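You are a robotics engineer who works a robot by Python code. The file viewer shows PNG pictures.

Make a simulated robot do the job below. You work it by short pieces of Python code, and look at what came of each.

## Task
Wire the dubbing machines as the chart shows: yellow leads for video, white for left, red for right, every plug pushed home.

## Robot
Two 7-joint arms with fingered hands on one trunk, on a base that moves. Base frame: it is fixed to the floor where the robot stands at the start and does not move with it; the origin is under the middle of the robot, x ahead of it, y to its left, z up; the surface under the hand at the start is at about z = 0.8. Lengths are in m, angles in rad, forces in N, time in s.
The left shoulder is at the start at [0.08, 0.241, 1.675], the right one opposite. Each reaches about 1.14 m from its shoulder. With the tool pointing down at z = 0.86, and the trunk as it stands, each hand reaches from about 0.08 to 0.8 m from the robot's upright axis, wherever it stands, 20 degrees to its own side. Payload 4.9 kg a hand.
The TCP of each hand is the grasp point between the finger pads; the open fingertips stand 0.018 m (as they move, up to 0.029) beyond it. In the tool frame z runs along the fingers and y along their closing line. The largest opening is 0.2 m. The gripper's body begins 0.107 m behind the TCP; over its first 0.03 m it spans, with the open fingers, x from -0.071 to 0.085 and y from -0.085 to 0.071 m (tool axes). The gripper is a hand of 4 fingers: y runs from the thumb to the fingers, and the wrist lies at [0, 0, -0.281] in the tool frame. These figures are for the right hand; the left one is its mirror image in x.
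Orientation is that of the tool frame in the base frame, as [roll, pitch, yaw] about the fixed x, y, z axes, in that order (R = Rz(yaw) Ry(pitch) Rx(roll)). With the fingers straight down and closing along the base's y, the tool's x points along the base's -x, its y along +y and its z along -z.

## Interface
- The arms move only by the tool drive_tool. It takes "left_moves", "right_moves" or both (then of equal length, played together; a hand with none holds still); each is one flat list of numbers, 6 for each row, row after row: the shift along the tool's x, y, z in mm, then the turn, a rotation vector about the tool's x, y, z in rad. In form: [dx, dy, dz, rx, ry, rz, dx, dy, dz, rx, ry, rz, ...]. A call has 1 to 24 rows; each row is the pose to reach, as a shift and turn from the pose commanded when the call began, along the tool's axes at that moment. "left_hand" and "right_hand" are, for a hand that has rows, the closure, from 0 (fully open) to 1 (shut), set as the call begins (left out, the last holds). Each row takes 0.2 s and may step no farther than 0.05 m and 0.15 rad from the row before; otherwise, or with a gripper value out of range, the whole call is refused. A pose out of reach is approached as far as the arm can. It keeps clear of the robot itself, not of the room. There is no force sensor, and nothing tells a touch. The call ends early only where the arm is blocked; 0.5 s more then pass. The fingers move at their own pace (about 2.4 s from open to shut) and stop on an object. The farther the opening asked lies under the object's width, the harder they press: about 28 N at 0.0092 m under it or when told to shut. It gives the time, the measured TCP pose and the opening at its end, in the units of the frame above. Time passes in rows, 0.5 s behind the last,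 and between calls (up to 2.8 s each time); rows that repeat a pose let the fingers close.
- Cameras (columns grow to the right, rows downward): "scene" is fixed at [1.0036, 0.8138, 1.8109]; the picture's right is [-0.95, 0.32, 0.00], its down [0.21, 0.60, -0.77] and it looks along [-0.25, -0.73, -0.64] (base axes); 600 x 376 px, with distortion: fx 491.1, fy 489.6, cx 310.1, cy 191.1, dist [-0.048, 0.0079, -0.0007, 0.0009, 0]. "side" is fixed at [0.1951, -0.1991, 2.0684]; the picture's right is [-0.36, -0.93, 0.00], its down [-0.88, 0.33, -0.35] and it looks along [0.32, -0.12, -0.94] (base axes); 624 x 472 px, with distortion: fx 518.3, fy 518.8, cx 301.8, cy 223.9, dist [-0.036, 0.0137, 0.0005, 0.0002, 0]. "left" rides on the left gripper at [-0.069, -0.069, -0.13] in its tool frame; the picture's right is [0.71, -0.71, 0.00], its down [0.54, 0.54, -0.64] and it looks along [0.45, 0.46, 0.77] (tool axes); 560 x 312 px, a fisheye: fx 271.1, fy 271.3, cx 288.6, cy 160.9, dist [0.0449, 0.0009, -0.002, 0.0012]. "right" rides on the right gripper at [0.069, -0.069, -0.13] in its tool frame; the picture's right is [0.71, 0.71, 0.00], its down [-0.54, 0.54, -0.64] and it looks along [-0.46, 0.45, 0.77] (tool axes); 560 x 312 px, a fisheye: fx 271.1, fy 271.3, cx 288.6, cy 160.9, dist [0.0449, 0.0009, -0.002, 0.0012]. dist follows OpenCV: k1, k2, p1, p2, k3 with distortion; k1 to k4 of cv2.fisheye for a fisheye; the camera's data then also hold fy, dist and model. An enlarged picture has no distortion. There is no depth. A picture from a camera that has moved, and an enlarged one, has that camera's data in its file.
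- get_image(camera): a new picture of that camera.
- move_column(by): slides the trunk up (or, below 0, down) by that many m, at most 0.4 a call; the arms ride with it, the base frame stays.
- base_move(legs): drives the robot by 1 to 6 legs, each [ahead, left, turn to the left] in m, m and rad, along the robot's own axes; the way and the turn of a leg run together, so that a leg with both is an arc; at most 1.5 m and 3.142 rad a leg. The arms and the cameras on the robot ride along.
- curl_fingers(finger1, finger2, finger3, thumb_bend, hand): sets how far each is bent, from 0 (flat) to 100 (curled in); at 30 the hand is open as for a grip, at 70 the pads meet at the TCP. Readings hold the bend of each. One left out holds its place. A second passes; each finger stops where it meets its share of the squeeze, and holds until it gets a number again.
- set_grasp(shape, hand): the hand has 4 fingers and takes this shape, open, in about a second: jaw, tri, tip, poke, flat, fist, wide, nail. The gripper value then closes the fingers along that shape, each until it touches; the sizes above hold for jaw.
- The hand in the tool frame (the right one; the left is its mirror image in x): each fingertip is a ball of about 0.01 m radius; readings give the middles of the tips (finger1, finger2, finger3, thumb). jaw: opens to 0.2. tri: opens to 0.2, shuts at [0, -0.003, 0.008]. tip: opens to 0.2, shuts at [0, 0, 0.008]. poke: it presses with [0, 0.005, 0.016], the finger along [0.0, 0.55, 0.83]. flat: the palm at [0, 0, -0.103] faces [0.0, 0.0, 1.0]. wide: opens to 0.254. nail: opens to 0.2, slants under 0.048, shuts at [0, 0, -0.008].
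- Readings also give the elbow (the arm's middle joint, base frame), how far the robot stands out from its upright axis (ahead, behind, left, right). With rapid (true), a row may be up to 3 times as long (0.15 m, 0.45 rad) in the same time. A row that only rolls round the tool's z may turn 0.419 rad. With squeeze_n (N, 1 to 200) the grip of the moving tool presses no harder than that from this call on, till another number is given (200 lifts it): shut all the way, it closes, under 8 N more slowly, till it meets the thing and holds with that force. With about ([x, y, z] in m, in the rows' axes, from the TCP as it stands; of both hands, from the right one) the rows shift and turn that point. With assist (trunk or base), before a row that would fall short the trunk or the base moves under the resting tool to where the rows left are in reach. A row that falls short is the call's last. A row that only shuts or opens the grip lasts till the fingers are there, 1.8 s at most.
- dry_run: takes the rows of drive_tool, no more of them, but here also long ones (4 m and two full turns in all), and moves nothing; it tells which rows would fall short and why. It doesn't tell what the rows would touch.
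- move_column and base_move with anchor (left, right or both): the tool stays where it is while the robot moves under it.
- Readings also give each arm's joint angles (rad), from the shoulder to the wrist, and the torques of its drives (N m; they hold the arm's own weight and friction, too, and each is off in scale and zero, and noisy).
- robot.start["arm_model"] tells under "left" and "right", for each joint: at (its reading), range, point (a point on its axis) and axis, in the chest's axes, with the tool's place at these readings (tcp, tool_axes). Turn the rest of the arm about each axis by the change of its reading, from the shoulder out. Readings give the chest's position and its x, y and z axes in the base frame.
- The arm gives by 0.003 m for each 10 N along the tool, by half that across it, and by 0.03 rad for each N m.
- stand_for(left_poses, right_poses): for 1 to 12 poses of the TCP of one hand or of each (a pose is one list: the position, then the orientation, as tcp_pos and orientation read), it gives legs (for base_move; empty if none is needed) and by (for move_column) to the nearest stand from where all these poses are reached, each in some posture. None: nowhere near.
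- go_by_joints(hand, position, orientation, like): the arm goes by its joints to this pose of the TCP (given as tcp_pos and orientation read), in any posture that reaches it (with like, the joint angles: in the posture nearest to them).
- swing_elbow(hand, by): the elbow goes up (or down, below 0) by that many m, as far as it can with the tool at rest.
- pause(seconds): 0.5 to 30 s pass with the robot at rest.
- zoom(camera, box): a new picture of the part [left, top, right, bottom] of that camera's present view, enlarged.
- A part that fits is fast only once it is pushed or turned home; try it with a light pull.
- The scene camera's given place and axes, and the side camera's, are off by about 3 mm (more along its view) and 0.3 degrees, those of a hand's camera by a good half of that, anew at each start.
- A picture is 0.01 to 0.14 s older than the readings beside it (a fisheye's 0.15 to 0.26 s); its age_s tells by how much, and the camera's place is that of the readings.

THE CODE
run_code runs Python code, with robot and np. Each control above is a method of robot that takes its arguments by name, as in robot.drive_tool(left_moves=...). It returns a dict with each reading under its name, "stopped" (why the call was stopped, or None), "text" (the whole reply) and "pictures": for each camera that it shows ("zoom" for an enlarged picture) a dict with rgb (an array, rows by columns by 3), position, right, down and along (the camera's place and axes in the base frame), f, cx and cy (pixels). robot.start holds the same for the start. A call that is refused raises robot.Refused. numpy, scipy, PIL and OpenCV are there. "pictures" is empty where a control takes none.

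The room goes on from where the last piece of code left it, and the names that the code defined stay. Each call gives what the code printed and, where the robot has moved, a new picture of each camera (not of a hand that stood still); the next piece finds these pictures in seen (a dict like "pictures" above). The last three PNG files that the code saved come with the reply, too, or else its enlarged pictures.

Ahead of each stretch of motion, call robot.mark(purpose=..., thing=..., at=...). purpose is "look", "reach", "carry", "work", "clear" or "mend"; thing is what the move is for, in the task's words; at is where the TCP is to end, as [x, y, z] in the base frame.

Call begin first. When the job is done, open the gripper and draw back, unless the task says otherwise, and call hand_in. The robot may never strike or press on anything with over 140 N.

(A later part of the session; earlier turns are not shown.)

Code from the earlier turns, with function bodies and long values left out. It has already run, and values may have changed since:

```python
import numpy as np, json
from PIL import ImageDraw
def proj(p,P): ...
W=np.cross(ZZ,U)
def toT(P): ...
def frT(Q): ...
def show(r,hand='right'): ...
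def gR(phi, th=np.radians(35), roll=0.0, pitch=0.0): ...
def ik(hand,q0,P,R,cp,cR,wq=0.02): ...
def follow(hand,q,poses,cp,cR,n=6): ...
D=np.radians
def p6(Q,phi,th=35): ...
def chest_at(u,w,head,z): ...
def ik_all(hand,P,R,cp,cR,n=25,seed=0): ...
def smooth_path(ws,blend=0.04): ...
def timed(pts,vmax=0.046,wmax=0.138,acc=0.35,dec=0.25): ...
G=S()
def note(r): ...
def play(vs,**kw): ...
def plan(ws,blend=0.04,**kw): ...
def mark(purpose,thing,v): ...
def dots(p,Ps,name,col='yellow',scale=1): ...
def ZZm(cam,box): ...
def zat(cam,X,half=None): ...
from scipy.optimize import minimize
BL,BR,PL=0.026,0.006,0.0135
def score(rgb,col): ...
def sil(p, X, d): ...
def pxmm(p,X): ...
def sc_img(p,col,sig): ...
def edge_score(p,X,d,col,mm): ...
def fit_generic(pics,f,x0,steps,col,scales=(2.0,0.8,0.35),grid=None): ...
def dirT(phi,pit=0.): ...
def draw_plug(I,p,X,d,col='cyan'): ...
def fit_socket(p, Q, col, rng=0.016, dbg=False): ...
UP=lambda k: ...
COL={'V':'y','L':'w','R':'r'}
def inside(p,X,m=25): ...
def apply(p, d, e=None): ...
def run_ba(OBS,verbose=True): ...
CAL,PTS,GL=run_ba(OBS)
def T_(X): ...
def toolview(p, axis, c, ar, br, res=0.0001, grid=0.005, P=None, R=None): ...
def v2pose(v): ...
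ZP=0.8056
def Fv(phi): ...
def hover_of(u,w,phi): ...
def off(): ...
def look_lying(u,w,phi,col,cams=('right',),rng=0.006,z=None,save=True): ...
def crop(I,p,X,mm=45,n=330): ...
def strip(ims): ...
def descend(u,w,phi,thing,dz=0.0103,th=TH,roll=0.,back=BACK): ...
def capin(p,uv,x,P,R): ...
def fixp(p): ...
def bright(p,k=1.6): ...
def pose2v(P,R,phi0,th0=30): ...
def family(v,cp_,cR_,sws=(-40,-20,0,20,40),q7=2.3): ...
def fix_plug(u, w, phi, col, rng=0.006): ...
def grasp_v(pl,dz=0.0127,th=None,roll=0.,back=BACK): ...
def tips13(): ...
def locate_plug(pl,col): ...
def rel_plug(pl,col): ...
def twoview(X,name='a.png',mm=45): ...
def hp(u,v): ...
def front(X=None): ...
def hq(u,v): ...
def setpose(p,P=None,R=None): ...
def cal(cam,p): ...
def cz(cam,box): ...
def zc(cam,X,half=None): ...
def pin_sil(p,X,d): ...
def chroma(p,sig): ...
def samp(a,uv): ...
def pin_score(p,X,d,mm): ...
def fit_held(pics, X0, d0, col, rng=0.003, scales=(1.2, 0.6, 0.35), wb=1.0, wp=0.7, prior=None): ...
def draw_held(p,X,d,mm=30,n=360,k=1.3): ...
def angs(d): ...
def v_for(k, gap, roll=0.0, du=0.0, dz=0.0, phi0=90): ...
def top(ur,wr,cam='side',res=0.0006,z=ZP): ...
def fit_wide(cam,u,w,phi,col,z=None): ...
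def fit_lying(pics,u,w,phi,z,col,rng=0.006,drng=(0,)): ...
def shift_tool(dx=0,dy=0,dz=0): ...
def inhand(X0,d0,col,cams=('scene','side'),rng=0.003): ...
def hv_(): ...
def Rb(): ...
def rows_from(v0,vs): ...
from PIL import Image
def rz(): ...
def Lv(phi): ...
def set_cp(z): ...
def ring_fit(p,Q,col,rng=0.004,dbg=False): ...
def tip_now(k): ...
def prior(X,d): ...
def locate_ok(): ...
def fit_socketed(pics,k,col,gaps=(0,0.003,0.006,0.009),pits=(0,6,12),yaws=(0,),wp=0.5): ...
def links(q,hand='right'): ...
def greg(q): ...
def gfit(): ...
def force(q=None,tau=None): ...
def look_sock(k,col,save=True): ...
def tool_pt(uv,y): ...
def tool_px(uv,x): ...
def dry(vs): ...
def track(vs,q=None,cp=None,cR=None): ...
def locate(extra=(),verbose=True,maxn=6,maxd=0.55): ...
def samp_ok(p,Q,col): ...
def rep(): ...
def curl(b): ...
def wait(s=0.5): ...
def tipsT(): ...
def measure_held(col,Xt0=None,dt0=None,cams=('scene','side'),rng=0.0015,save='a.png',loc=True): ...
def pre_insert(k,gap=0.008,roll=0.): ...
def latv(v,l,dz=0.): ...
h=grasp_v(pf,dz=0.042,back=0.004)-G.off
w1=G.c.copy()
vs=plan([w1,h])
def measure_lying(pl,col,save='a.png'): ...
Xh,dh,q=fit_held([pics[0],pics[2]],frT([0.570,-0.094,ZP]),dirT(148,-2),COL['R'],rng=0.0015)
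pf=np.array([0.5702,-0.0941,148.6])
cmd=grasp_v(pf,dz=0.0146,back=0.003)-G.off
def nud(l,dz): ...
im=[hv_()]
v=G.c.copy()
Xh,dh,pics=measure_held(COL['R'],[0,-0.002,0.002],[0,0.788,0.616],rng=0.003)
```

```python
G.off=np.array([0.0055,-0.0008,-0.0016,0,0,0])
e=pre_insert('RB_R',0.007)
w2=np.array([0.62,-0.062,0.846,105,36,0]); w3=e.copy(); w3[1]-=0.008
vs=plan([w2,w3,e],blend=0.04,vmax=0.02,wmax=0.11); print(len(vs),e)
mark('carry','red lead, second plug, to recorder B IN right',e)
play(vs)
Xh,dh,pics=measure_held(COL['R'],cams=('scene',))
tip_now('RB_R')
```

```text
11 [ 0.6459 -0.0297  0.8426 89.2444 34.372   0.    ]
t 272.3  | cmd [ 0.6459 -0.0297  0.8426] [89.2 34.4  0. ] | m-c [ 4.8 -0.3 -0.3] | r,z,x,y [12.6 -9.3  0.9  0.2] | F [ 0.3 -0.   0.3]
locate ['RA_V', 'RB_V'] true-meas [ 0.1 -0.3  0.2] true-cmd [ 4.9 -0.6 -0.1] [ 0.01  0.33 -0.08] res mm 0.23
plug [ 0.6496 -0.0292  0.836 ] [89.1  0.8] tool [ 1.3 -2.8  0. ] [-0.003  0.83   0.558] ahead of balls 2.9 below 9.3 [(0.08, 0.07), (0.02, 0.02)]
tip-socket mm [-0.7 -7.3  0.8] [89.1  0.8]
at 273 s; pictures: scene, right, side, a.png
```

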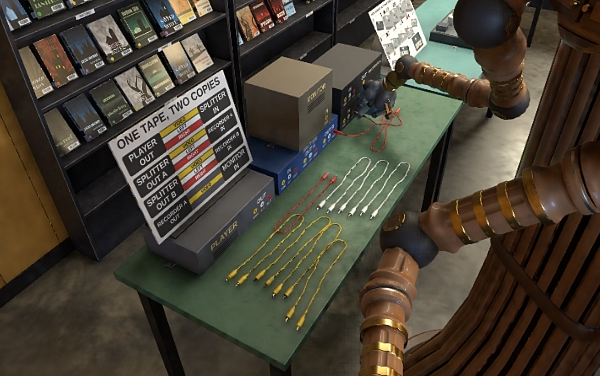

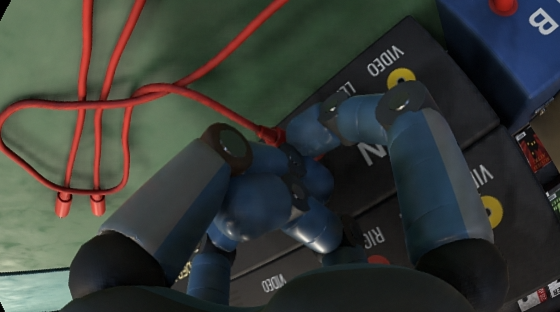

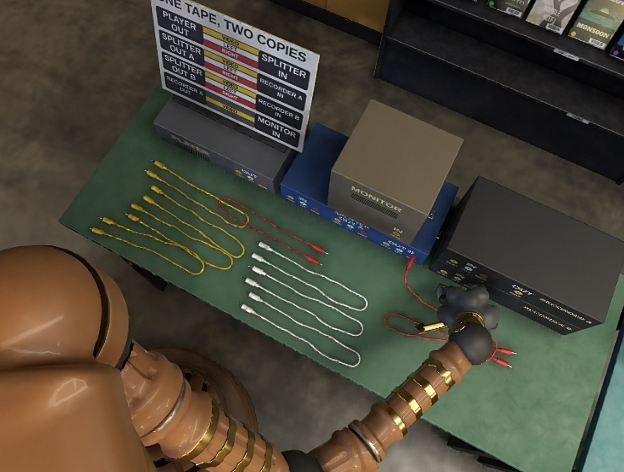

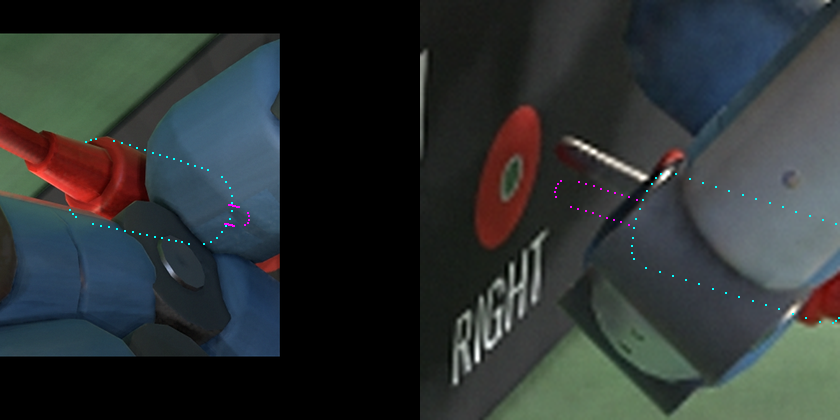

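```python
def fit_grip(pics,col,Xt0,dt0,pits=range(-6,25,3),yaws=(-6,-3,0,3,6),sh=(-1.5,0,1.5),wp=0.9):
    Xt0=np.array(Xt0,float);dt0=np.array(dt0,float);dt0/=np.linalg.norm(dt0);ex=np.array([1.,0,0]);up=np.cross(ex,dt0);up/=np.linalg.norm(up);up*=-np.sign(up[2])
    xm=rz()[2]; Xt0[0]=xm; dt0[0]=0; dt0/=np.linalg.norm(dt0)
    def f(x):
        dt=dt0*np.cos(D(x[3]*3))+up*np.sin(D(x[3]*3))+ex*np.tan(D(x[4]*3));dt/=np.linalg.norm(dt)
        Xt=Xt0+(dt0*x[0]+up*x[1]+ex*x[2])*0.001
        return G.tP+G.tR@Xt,G.tR@dt
    for p in pics:p.pop('k',None)
    def E(x,mm):
        X,d=f(x); e=-edge_score(pics[0],X,d,col,mm)*1.3
        for p in pics[1:]: e-=0.6*edge_score(p,X,d,col,mm)+wp*pin_score(p,X,d,min(mm,0.8))
        return e/len(pics)+0.012*(x[2]/1.0)**2+0.001*(x[4]*3/3)**2+0.0005*(x[0]**2+x[1]**2)
    c=sorted([np.array([a,b,0,pt/3,y/3]) for a in sh for b in sh for pt in pits for y in yaws],key=lambda x:E(x,1.0))[:5];out=[]
    for x in c:
        for mm in (1.0,0.6,0.35):
            s=minimize(lambda y:E(y,mm),x,method='Nelder-Mead',options=dict(initial_simplex=x+np.vstack([np.zeros(5),np.eye(5)*mm*0.8]),xatol=0.04,fatol=3e-4,maxiter=300));x=s.x
        out.append((s.fun,x))
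    out.sort(key=lambda o:o[0]); G.fits=[(round(o[0],3),np.round(o[1]*[1,1,1,3,3],1).tolist()) for o in out]
    X,d=f(out[0][1]); return X,d,[(round(float(edge_score(p,X,d,col,0.35)),2),round(float(pin_score(p,X,d,0.35)),2)) for p in pics]
def measure_held(col,Xt0=None,dt0=None,cams=('scene','side'),save='a.png',loc=True,**kw):
    if loc: locate()
    Xt0=G.Xt if Xt0 is None else np.array(Xt0); dt0=G.dt if dt0 is None else np.array(dt0)/np.linalg.norm(dt0)
    X0=G.tP+G.tR@Xt0; d0=G.tR@dt0
    pics=[fixp(zc('right',X0-d0*0.008))]+[zc(c,X0+d0*0.018,(25,15.7) if c=='scene' else (26,19.7)) for c in cams]
    Xh,dh,q=fit_grip(pics,col,Xt0,dt0,**kw)
    G.Xt=G.tR.T@(Xh-G.tP); G.dt=G.tR.T@dh
    rel=G.Xt-np.array([0,0,rz()[1]])
    print('plug',np.round(toT(Xh),4),angs(dh),'tool',np.round(G.Xt*1000,1),np.round(G.dt,3),'ahead of balls %.1f below %.1f'%(rel@G.dt*1000,abs(rel@np.cross(G.dt,[1,0,0]))*1000),q,G.fits[:3])
    if save: strip([draw_held(p,Xh,dh,mm=45 if i==0 else 35,n=420,k=1.5 if i==0 else 1.9) for i,p in enumerate(pics)]).save(save)
    return Xh,dh,pics
Xh,dh,pics=measure_held(COL['R'],[0.0007,-0.0018,-0.0006],[0.013,0.825,0.565],cams=('scene',))
tip_now('RB_R')
Image.fromarray(bright(pics[0],1.6)['rgb']).save('b.png')
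```

```text
locate ['RA_V', 'RB_V'] true-meas [ 0.1 -0.3  0.2] true-cmd [ 4.9 -0.6 -0.1] [ 0.01  0.33 -0.08] res mm 0.23
plug [ 0.6502 -0.028   0.837 ] [90.8 12.6] tool [ 0.7 -1.3 -0.1] [0.026 0.926 0.376] ahead of balls 2.3 below 9.0 [(0.12, -0.12), (0.07, 0.43)] [(np.float64(-0.293), [0.7, -0.1, -0.2, 12.3, 1.5]), (np.float64(-0.293), [0.6, -0.1, -0.2, 12.3, 1.5]), (np.float64(-0.292), [0.4, 0.0, -0.1, 12.2, 1.5])]
tip-socket mm [-0.9 -6.7  7.2] [90.8 12.6]
at 273 s; pictures: a.png, b.png
```

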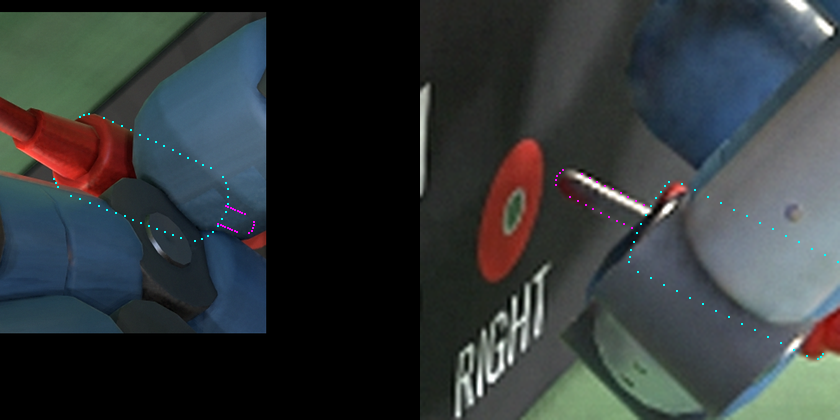

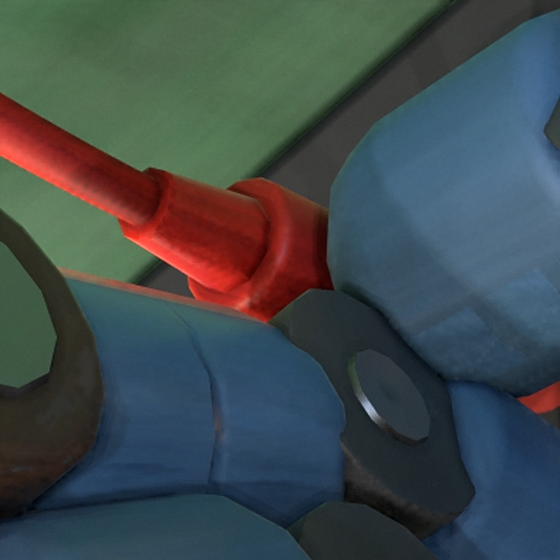

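```python
def tipT(v):
    P,R=v2pose(v); return toT(P+R@(G.Xt+G.dt*(BL/2+PL)))
def v_tip(k,gap,ang,du=0.,dz=0.):
    # true hand pose with these angles that puts the pin's tip 'gap' before socket k
    v=np.r_[0,0,0,ang]; return np.r_[PTS[k]+np.array([du,-gap,dz])-tipT(v),ang]
G.off=G.t-G.c
ang=G.t[3:].copy()
a=v_tip('RB_R',0.003,ang,dz=-0.0003)-G.off; b=v_tip('RB_R',-0.003,ang)-G.off
mark('work','red lead, second plug, into recorder B IN right',b)
c0=G.c.copy()
play([c0+(a-c0)*0.6,a,a+(b-a)*0.3,a+(b-a)*0.7,b])
Xh,dh,pics=measure_held(COL['R'],cams=('scene',),pits=(-6,-3,0,3,6),yaws=(-3,0,3))
tip_now('RB_R')
```

```text
t 274.1  | cmd [ 0.6468 -0.02    0.8354] [89.2 34.4  0. ] | m-c [ 4.4 -0.   0.2] | r,z,x,y [12.8 -8.8  0.7 -1. ] | F [0.6 1.  0.4]
locate ['RA_V', 'RB_V'] true-meas [ 0.8 -1.  -1. ] true-cmd [ 5.2 -1.  -0.7] [-0.1   0.33 -0.08] res mm 0.3
plug [ 0.6513 -0.0204  0.8278] [99.6 21.9] tool [ 0.7 -3.4 -0. ] [0.168 0.963 0.212] ahead of balls -1.3 below 9.2 [(0.19, -0.11), (0.01, 0.39)] [(np.float64(-0.29), [-1.9, -0.9, -0.1, 9.7, 9.7]), (np.float64(-0.279), [-1.8, -1.3, -0.5, 8.9, 8.5]), (np.float64(-0.279), [-2.1, -0.7, -0.0, 8.2, 8.2])]
tip-socket mm [-3.5 -0.7  2.2] [99.6 21.9]
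at 274 s; pictures: scene, right, side, a.png
```

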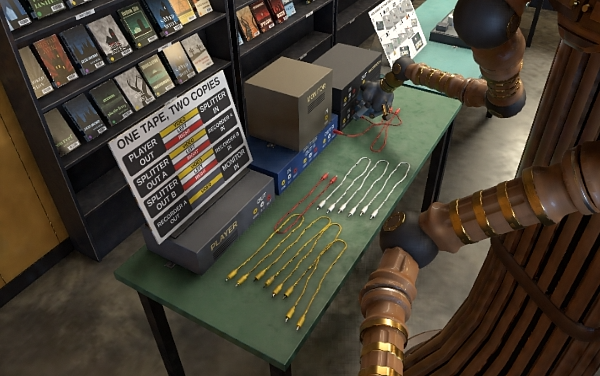

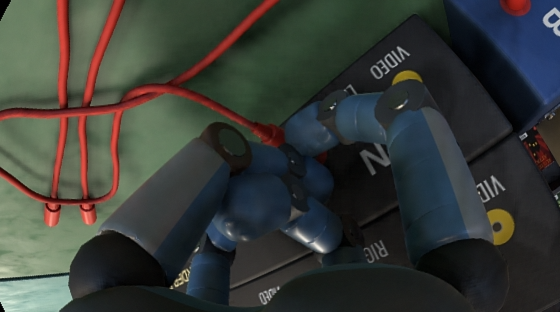

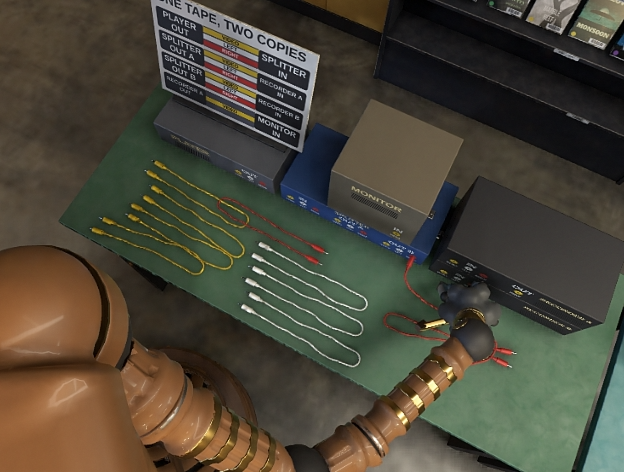

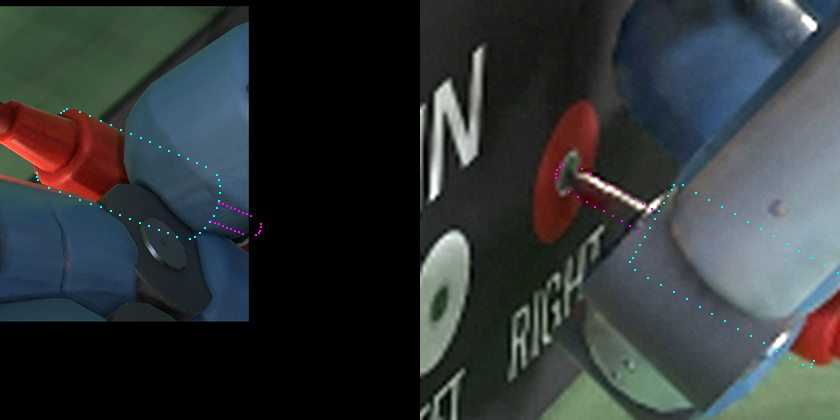

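```python
S=frT(PTS['RB_R'])
z=zc('scene',S-W*0.008,(8,5)); z0=bright(z,2.0)
u,v=proj(z,S)[0]; print(z['rgb'].shape,u,v)
a=Image.fromarray(z0['rgb']).crop([int(u-45),int(v-45),int(u+75),int(v+60)]).resize((720,630),Image.BICUBIC)
p=fixp(zc('right',S-W*0.01,(30,30))); b=Image.fromarray(bright(p,1.8)['rgb']); d_=ImageDraw.Draw(b); u,v=proj(p,S)[0]; d_.ellipse([u-3,v-3,u+3,v+3],outline='yellow')
strip([a,b]).save('a.png')
sd=zc('side',S-W*0.02,(26,19.7)); Image.fromarray(bright(sd,1.6)['rgb']).save('b.png')
```

```text
(377, 600, 3) 270.4392428072309 180.83188292222576
at 274 s; pictures: a.png, b.png
```

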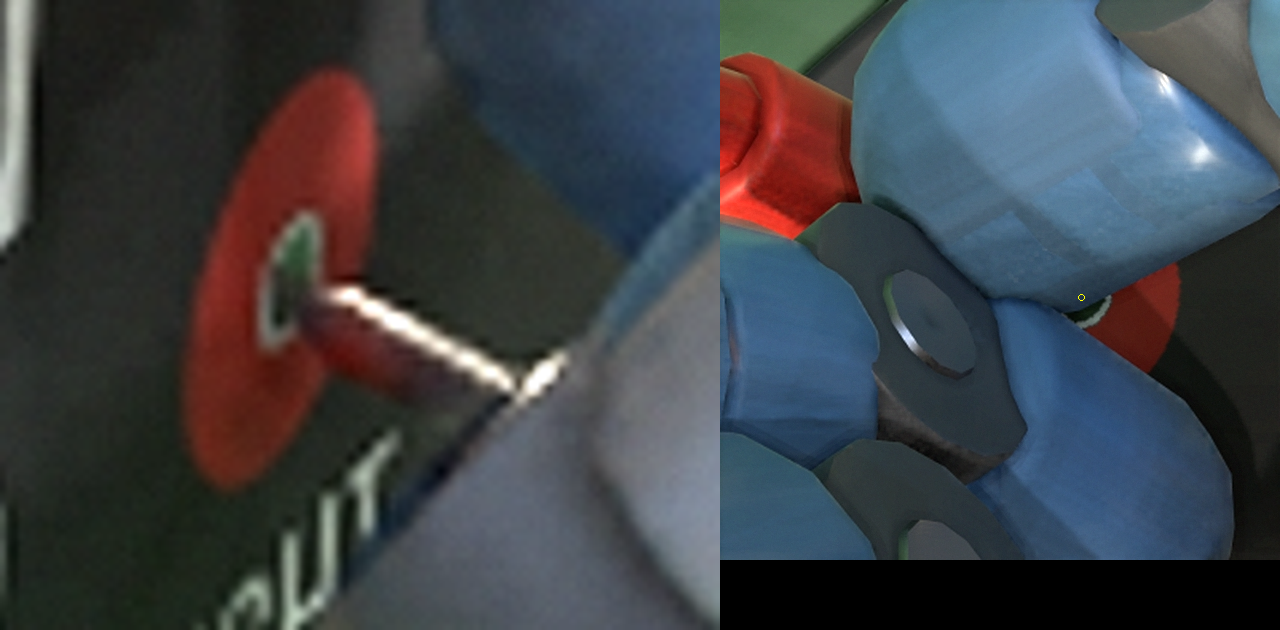

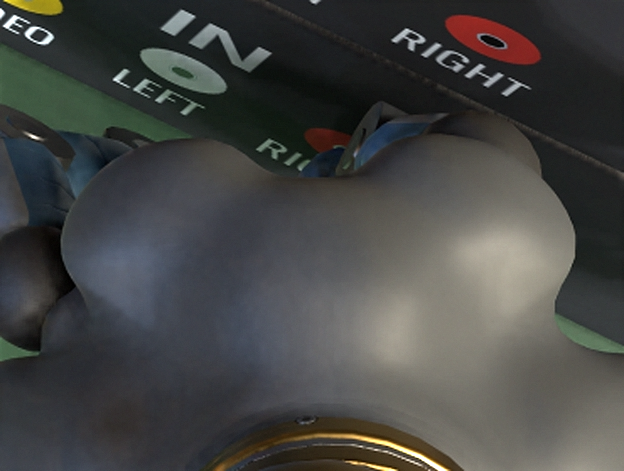

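```python
def pin_view(k,name='a.png',extra=None):
    S=frT(PTS[k]); z=zc('scene',S-W*0.008,(8,5)); u,v=proj(z,S)[0]; s=pxmm(z,S); h=int(s*11)
    box=[int(u)-h,int(v)-h,int(u)+int(1.8*h),int(v)+h+int(0.3*h)]; f=6
    a=Image.fromarray(bright(z,2.0)['rgb']).crop(box); a=a.resize((a.width*f,a.height*f),Image.BICUBIC); d_=ImageDraw.Draw(a)
    for t in range(0,16,2):
        x,y=proj(z,S-W*t*0.001)[0]; x=(x-box[0]+.5)*f;y=(y-box[1]+.5)*f; d_.ellipse([x-2,y-2,x+2,y+2],fill='cyan')
    return a
im0=pin_view('RB_R')
v=G.c.copy(); v[:3]+=[-0.0012,-0.002,0.0026]
mark('mend','red lead, second plug, into recorder B IN right',v)
play([(G.c+v)/2+[0,-0.001,0,0,0,0],v,v],squeeze_n=16)
locate()
strip([im0,pin_view('RB_R'),hv_()]).save('a.png')
```

```text
t 274.8  | cmd [ 0.6456 -0.022   0.838 ] [89.2 34.4  0. ] | m-c [ 5.6 -0.3 -1.1] | r,z,x,y [12.8 -8.9  0.6 -0.4] | F [ 0.  -0.1  0.2]
locate ['RA_V', 'RB_V'] true-meas [-0.5 -0.2 -0. ] true-cmd [ 5.2 -0.6 -1.1] [-0.11  0.33 -0.1 ] res mm 0.26
at 275 s; pictures: scene, side, a.png
```

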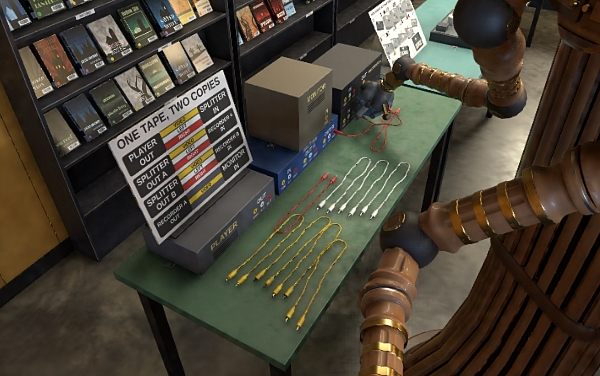

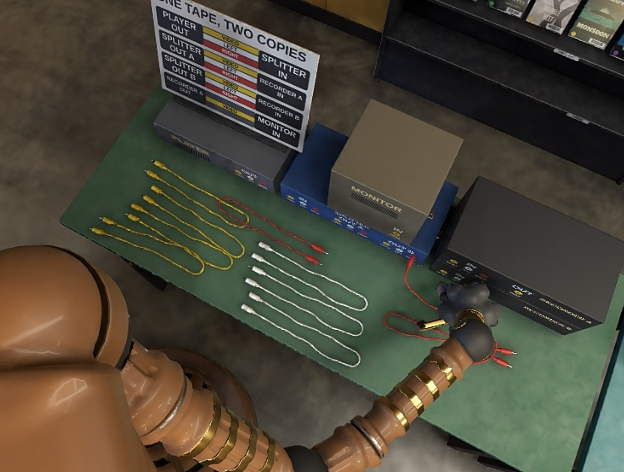

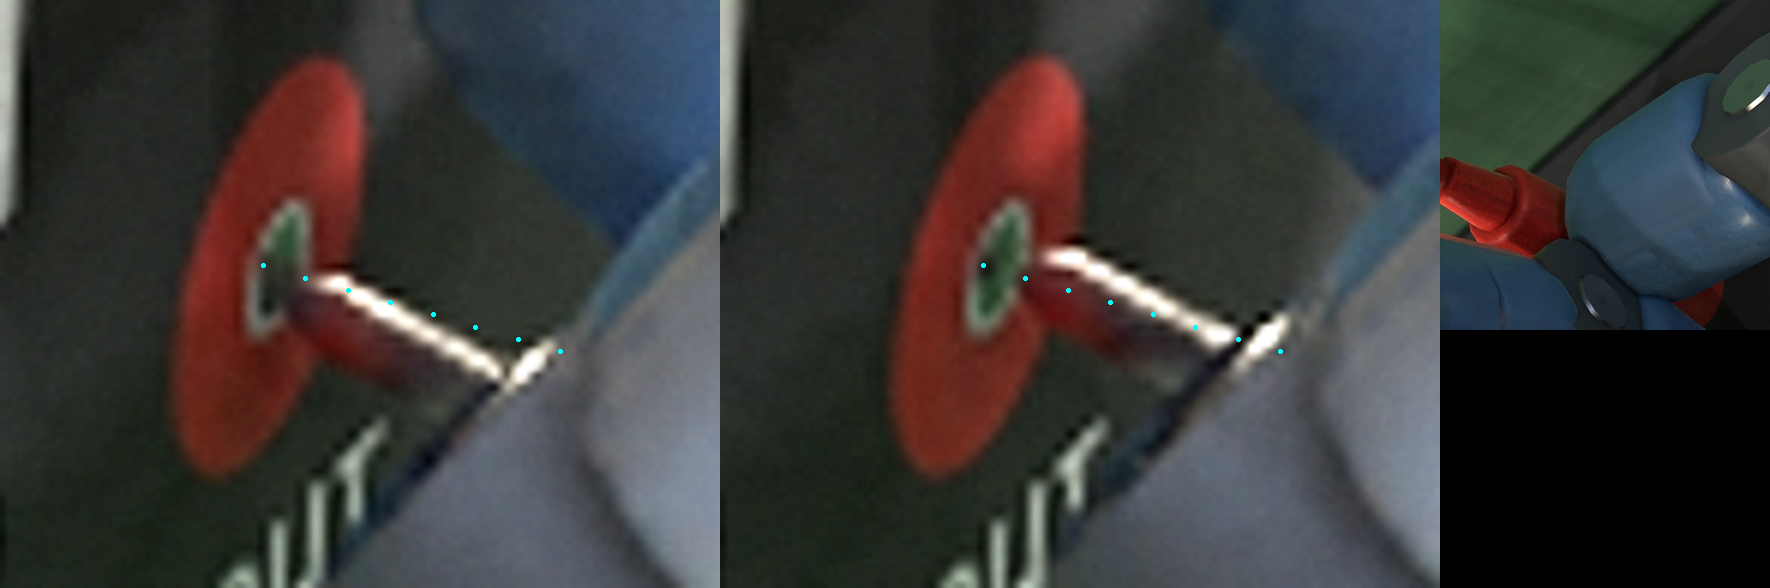

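```python
c0=G.c.copy(); v=c0.copy(); v[:3]+=[0,0.0045,0.0003]
mark('work','red lead, second plug, into recorder B IN right',v)
play([c0+(v-c0)*0.35,c0+(v-c0)*0.7,v])
locate()
strip([pin_view('RB_R'),hv_()]).save('a.png')
```

```text
t 275.9  | cmd [ 0.6456 -0.0175  0.8383] [89.2 34.4  0. ] | m-c [ 4.  -0.2 -1.5] | r,z,x,y [12.8 -8.9  0.6 -0.4] | F [0.9 1.4 0.2]
locate ['RA_V', 'RB_V'] true-meas [ 0.9 -1.1  0.7] true-cmd [ 4.9 -1.3 -0.8] [ 0.02  0.34 -0.07] res mm 0.36
at 276 s; pictures: scene, side, a.png
```

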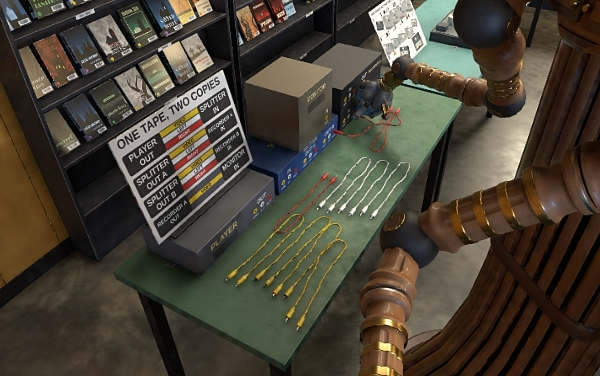

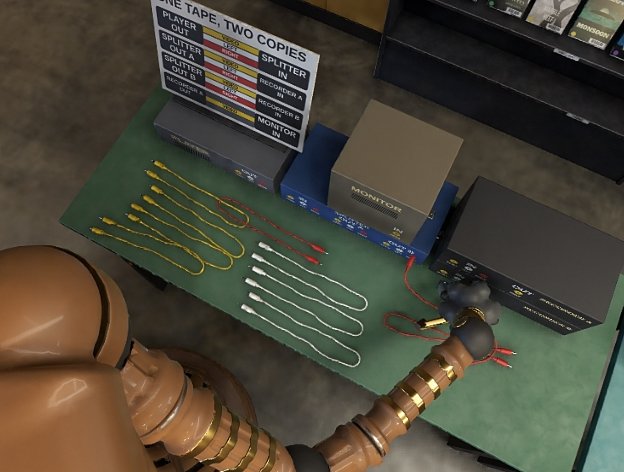

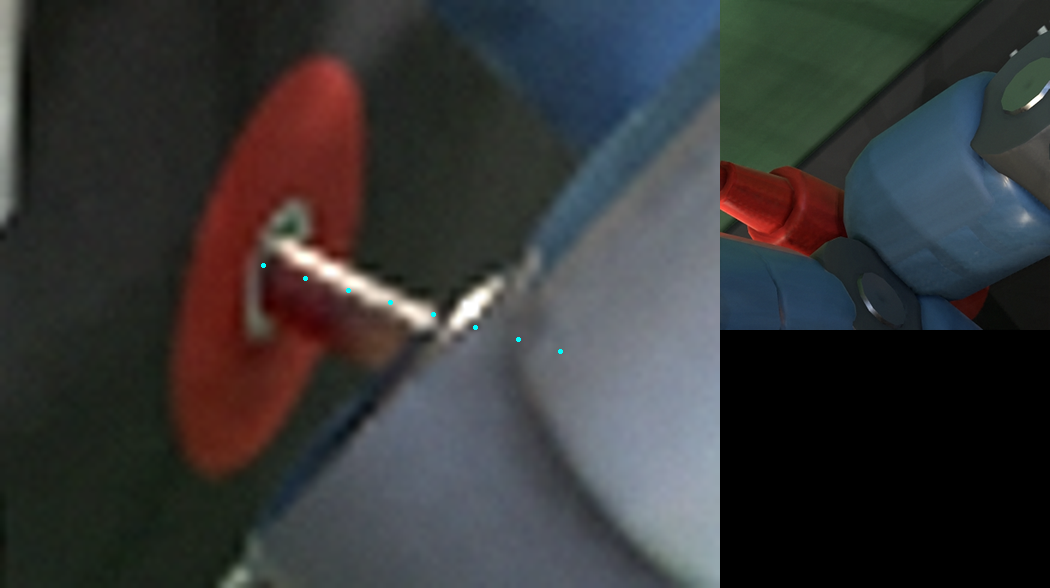

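```python
c0=G.c.copy()
vs=[c0+np.array([0,w,z,0,t,0]) for w,z,t in [(0.0007,0.0018,2),(0.0014,0.0036,4),(0.0022,0.0049,6),(0.0037,0.0049,6),(0.0052,0.0049,6)]]
play(vs)
locate()
p=fixp(zc('right',S-W*0.03)); z=zc('scene',S-W*0.02,(20,12.5))
Xh,dh=fit_socketed([p,z],'RB_R',COL['R'],gaps=(0.005,0.007,0.009,0.011),pits=(0,5,10),yaws=(-4,0,4))
a=Image.fromarray(bright(p,1.5)['rgb']);draw_plug(a,p,Xh,dh)
strip([pin_view('RB_R'),a]).save('a.png'); print(np.round(G.tR.T@(Xh-G.tP)*1000,1))
```

```text
t 277.4  | cmd [ 0.6456 -0.0123  0.8432] [89.2 40.4  0. ] | m-c [ 4.9 -0.9 -1.7] | r,z,x,y [12.8 -9.   0.7 -1.2] | F [0.7 1.3 0.2]
locate ['RA_V', 'RB_V'] true-meas [0.3 0.1 0.8] true-cmd [ 5.1 -0.9 -1. ] [ 0.06  0.23 -0.19] res mm 0.12
gap mm 10.2 pitch 6.1 yaw 0.2 score 0.12
[ -0.1 -10.   -2.5]
at 278 s; pictures: scene, right, side, a.png
```

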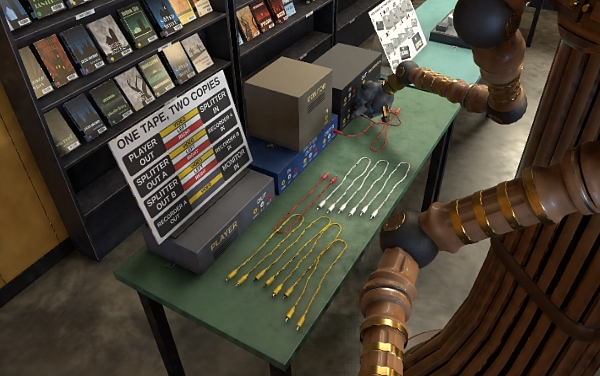

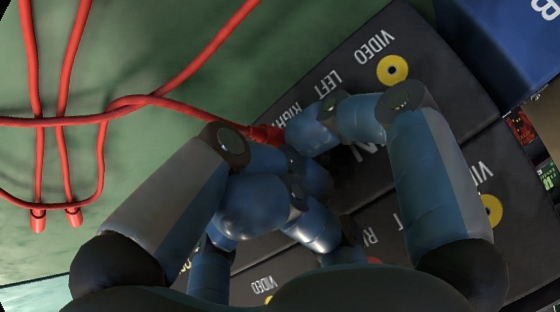

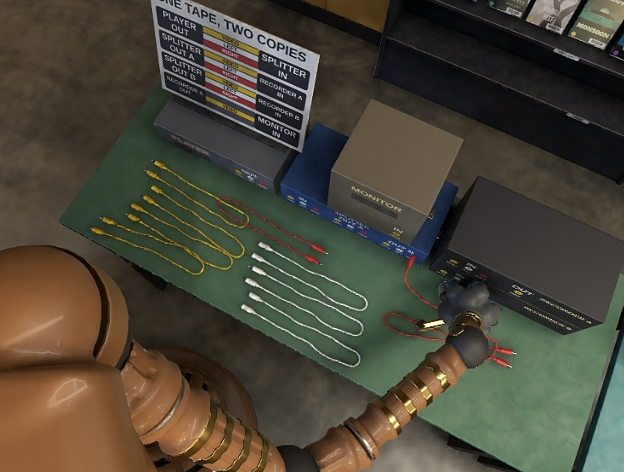

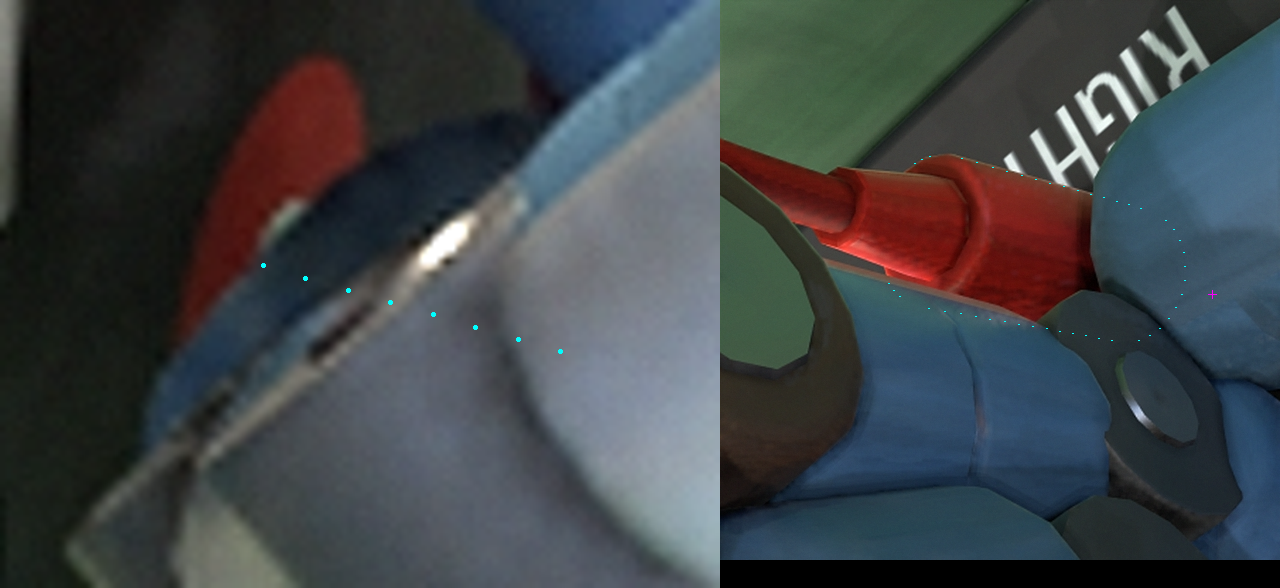

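```python
G.off=G.t-G.c
mark('work','red lead, second plug, take it by its rear',G.c)
play([G.c.copy()],squeeze_n=1)
curl(64)
set_cp(0.008)
def relief_v(Xh,dh,roll=0.,th=38.,back=0.0075,dz=0.001):
    Pp=toT(Xh-dh*(BL/2+back)); a=angs(dh)
    return np.r_[Pp+[0,0,dz],a[0],th+a[1],roll]
t=relief_v(Xh,dh); t[2]-=0.001; t[4]=42
c=t-np.r_[G.off[:3],0,0,0]; print(G.c,c)
play(plan([c],vmax=0.009),squeeze_n=4)
locate()
p=fixp(zc('right',S-W*0.025)); z=zc('scene',S-W*0.02,(20,12.5))
Xh,dh=fit_socketed([p,z],'RB_R',COL['R'],gaps=(0.007,0.009,0.011,0.013),pits=(0,5,10,15),yaws=(-10,-5,0,5))
a=Image.fromarray(bright(p,1.5)['rgb']);draw_plug(a,p,Xh,dh)
b=Image.fromarray(bright(z,1.8)['rgb']);draw_plug(b,z,Xh,dh)
strip([a,b]).save('a.png'); print(np.round(G.tR.T@(Xh-G.tP)*1000,1))
```

```text
t 278.0  | cmd [ 0.6456 -0.0123  0.8432] [89.2 40.4  0. ] | m-c [ 4.7 -0.8 -1.8] | r,z,x,y [12.1 -9.8  0.3 -0.8] | F [0.2 0.2 0.2]
curl 64 t 279.3  | cmd [ 0.6456 -0.0123  0.8432] [89.2 40.4  0. ] | m-c [ 4.8 -0.9 -1.8] | r,z,x,y [13.7 -9.   0.4  0.2] | F [0.4 0.  0.1]
[ 0.6457 -0.0032  0.8325 89.2444 40.372   0.    ] [ 0.6457 -0.038   0.8319 90.2    42.      0.    ]
t 281.4  | cmd [ 0.6457 -0.038   0.8319] [90.2 42.   0. ] | m-c [ 5.4 -1.2 -1.3] | r,z,x,y [12.6 -4.5  0.   0.2] | F [-0.1  0.   0.3]
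locate ['RA_V', 'RB_V', 'RA_R'] true-meas [ 0.3  0.1 -0.2] true-cmd [ 5.7 -1.1 -1.5] [-0.09  0.25  0.05] res mm 0.2
gap mm 12.8 pitch 6.6 yaw -7.7 score 0.22
[ 4.1 15.  18.7]
at 281 s; pictures: scene, right, side, a.png
```

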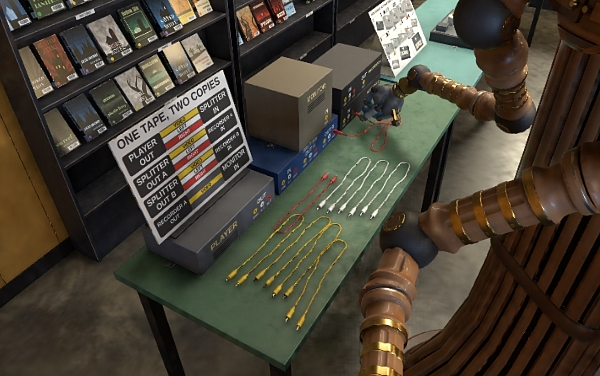

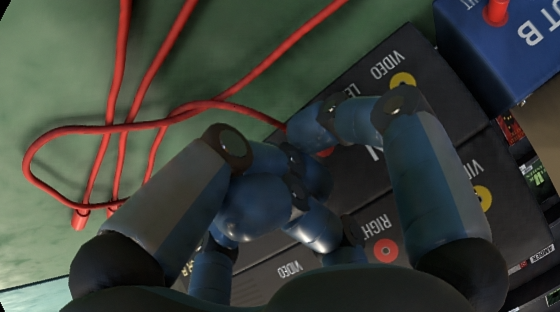

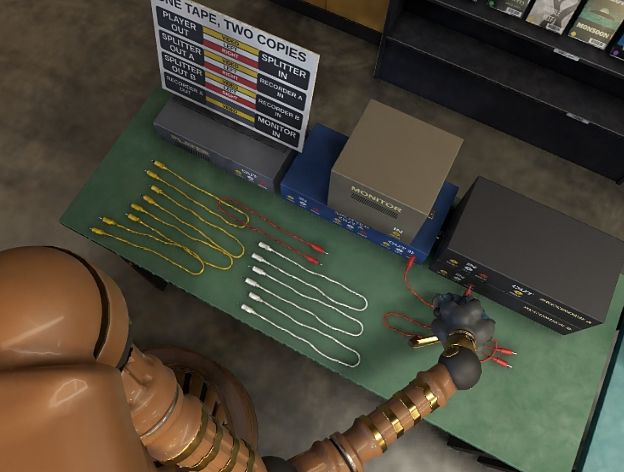

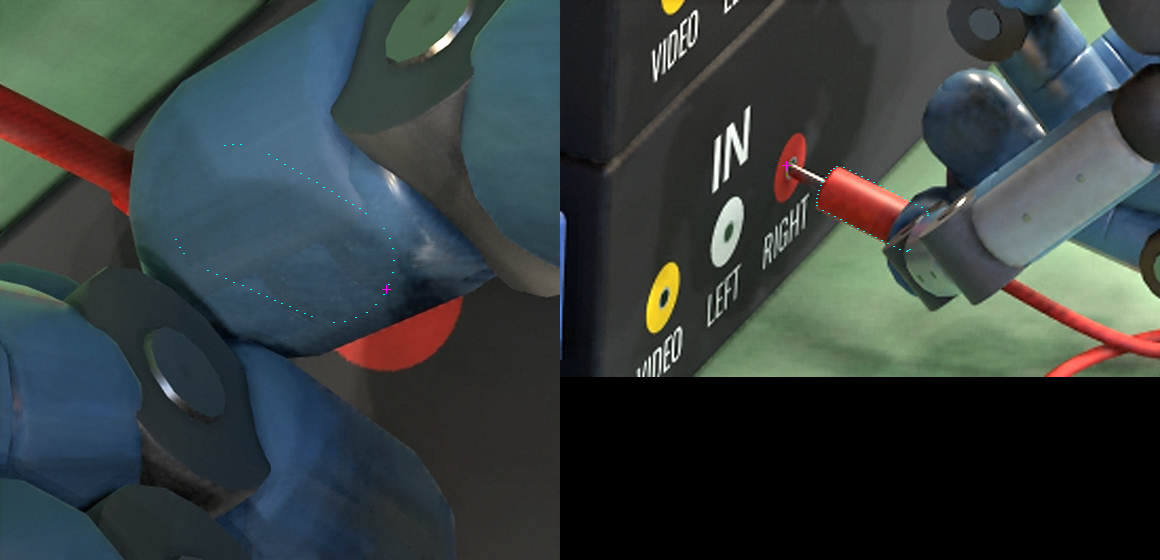

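```python
sd=zc('side',S-W*0.025,(26,19.7))
Xh,dh=fit_socketed([sd,z],'RB_R',COL['R'],gaps=(0.011,0.013),pits=(5,10,15),yaws=(-10,-5,0,5))
a=Image.fromarray(bright(sd,1.5)['rgb']);draw_plug(a,sd,Xh,dh)
b=Image.fromarray(bright(z,1.8)['rgb']);draw_plug(b,z,Xh,dh)
strip([a,b]).save('a.png'); print(np.round(G.tR.T@(Xh-G.tP)*1000,1),np.round(G.tR.T@(Xh-dh*0.02-G.tP)*1000,1),G.r['right_fingertips'])
X2,d2,q=fit_held([sd,z],Xh,dh,COL['R'],rng=0.0); print(toT(X2),angs(d2),q,toT(X2+d2*(BL/2+PL))-PTS['RB_R'])
```

```text
gap mm 11.6 pitch 10.6 yaw -2.2 score 0.42
[ 1.6 14.8 20.7] [ 2.3 -2.2 10.2] [[0.0126, 0.0002, -0.0057], [0.0003, -0.0239, -0.0671], [-0.0125, 0.0003, -0.0033], [-0.0001, 0.0207, -0.0233]]
[ 0.6498 -0.018   0.8313] [88.5 10.1] [(np.float32(0.25), np.float32(0.42)), (np.float32(0.3), np.float32(0.49))] [-0.0002  0.0035  0.0004]
at 281 s; pictures: a.png
```

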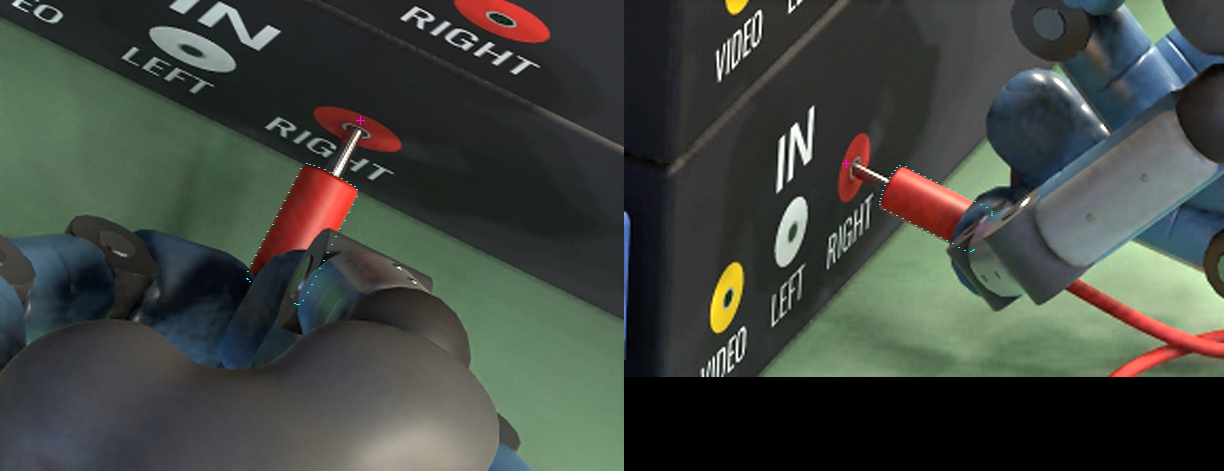

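```python
t=relief_v(Xh,dh); 
v=G.c.copy(); v[:3]+=t[:3]-G.t[:3]; v[3]=89; v[4]=44; print(v-G.c)
play([v],squeeze_n=200)
curl(66)
locate()
p=fixp(zc('right',S-W*0.025)); z=zc('scene',S-W*0.02,(20,12.5)); sd=zc('side',S-W*0.025,(26,19.7))
Xh,dh=fit_socketed([sd,z],'RB_R',COL['R'],gaps=(0.011,0.013),pits=(5,10,15),yaws=(-5,0,5))
def show_sock(pics,Xh,dh,name='a.png'):
    ims=[]
    for p in pics:
        a=Image.fromarray(bright(p,1.6)['rgb']);draw_plug(a,p,Xh,dh);ims.append(a.resize((int(a.width*400/a.height),400),Image.LANCZOS))
    strip(ims).save(name)
show_sock([p,z,sd],Xh,dh)
print('relief in tool',np.round(G.tR.T@(Xh-dh*0.0205-G.tP)*1000,1))
```

```text
[-0.0024 -0.0007 -0.0022 -1.2     2.      0.    ]
t 282.2  | cmd [ 0.6434 -0.0387  0.8297] [89. 44.  0.] | m-c [ 6.7 -0.6 -1. ] | r,z,x,y [20.4  4.9 -0.3 -0.5] | F [-0.1  0.6 -0.1]
curl 66 t 283.3  | cmd [ 0.6434 -0.0387  0.8297] [89. 44.  0.] | m-c [ 6.5 -0.4 -0.7] | r,z,x,y [20.4  7.8  0.4  0.1] | F [-0.  -0.4  0.4]
locate ['RB_V', 'RA_V', 'RB_R', 'RA_R'] true-meas [-0.7 -0.4  0.4] true-cmd [ 5.8 -0.8 -0.4] [ 0.21  0.05 -0.01] res mm 0.15
gap mm 11.6 pitch 10.8 yaw -2.2 score 0.46
relief in tool [ 0.2 -1.7  9.4]
at 283 s; pictures: scene, right, side, a.png
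```

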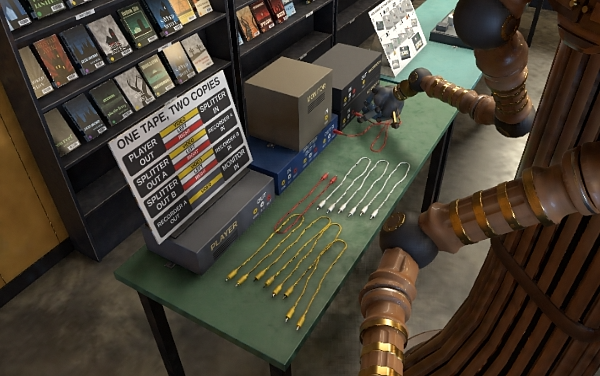

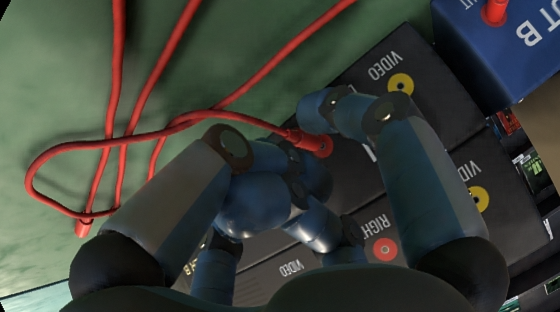

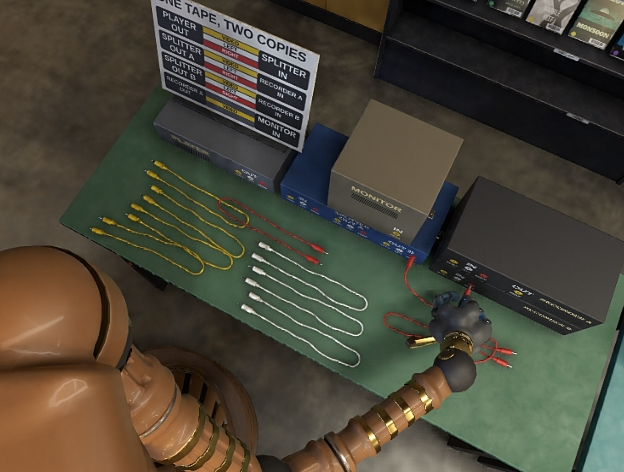

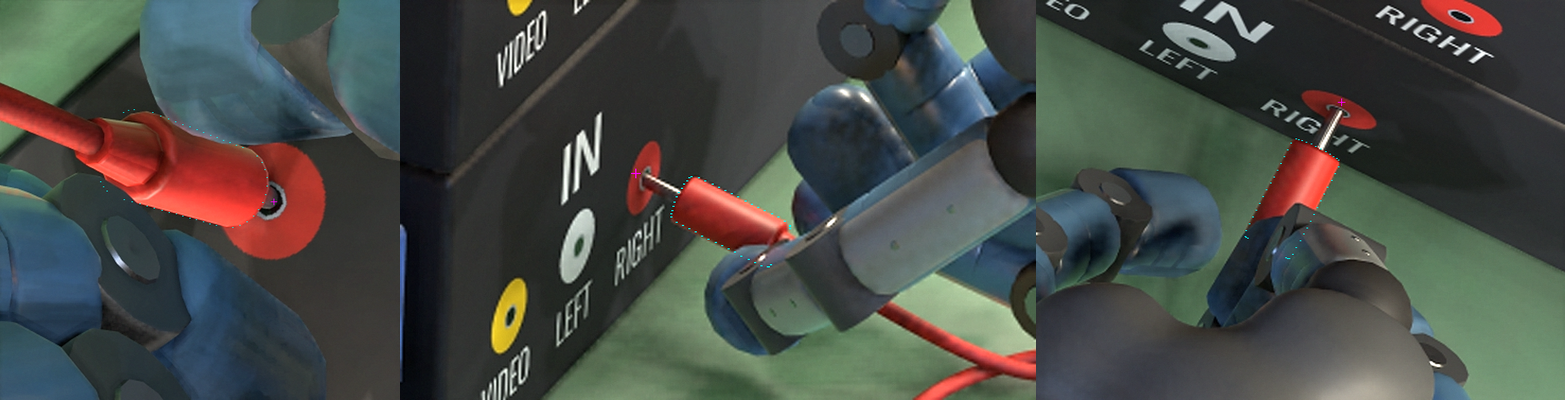

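```python
G.off=G.t-G.c
curl(70); curl(100)
def push_home(k,roll=0.,th=None,dw=-0.0185):
    S_=PTS[k]; th=G.c[4]-G.sock[1] if th is None else th
    th=max(th,34)
    o=np.r_[G.off[:3],0,0,0]
    w0=G.c[1]+G.off[1]
    a=np.r_[S_[0],w0+0.004,S_[2]+0.0008,90,th,roll]-o
    b=a.copy(); b[1]=S_[1]+dw-o[1]
    c0=G.c.copy(); n1=int(max(2,np.ceil(np.linalg.norm((a-c0)[:3])/0.003))); n2=int(np.ceil((b[1]-a[1])/0.0035))
    vs=[c0+(a-c0)*s for s in np.linspace(0,1,n1+1)[1:]]+[a+(b-a)*s for s in np.linspace(0,1,n2+1)[1:]]+[b]
    mark('work',G.thing+', push home',b); play(vs)
def look_home(k,name='a.png'):
    S=frT(PTS[k]); locate(); p=fixp(zc('right',S-W*0.01,(25,25))); z=zc('scene',S-W*0.01,(10,6.27)); Xs=S-W*BL/2
    show_sock([p,z],Xs,W,name)
G.thing='red lead, second plug'
push_home('RB_R')
look_home('RB_R')
```

```text
curl 70 t 284.6  | cmd [ 0.6434 -0.0387  0.8297] [89. 44.  0.] | m-c [ 6.6 -1.2 -0.6] | r,z,x,y [10.8 10.7  0.8 -1.6] | F [0.1 1.8 0.5]
curl 100 t 285.5  | cmd [ 0.6434 -0.0387  0.8297] [89. 44.  0.] | m-c [ 6.5 -0.7 -0.6] | r,z,x,y [10.6  8.7 -0.3 -0.8] | F [0.1 1.  0.3]
t 287.8  | cmd [ 0.6449 -0.0131  0.8367] [90. 34.  0.] | m-c [  7.2 -10.5  -1.7] | r,z,x,y [  9.9   8.4   0.  -12.6] | F [ 0.6 24.4  1. ]
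locate ['RA_V', 'RA_R', 'RB_V', 'RB_R'] true-meas [ 0.8 -1.2 -0.3] true-cmd [  8.  -11.6  -2. ] [-0.35 -0.97 -0.16] res mm 0.22
at 288 s; pictures: scene, right, side, a.png
```

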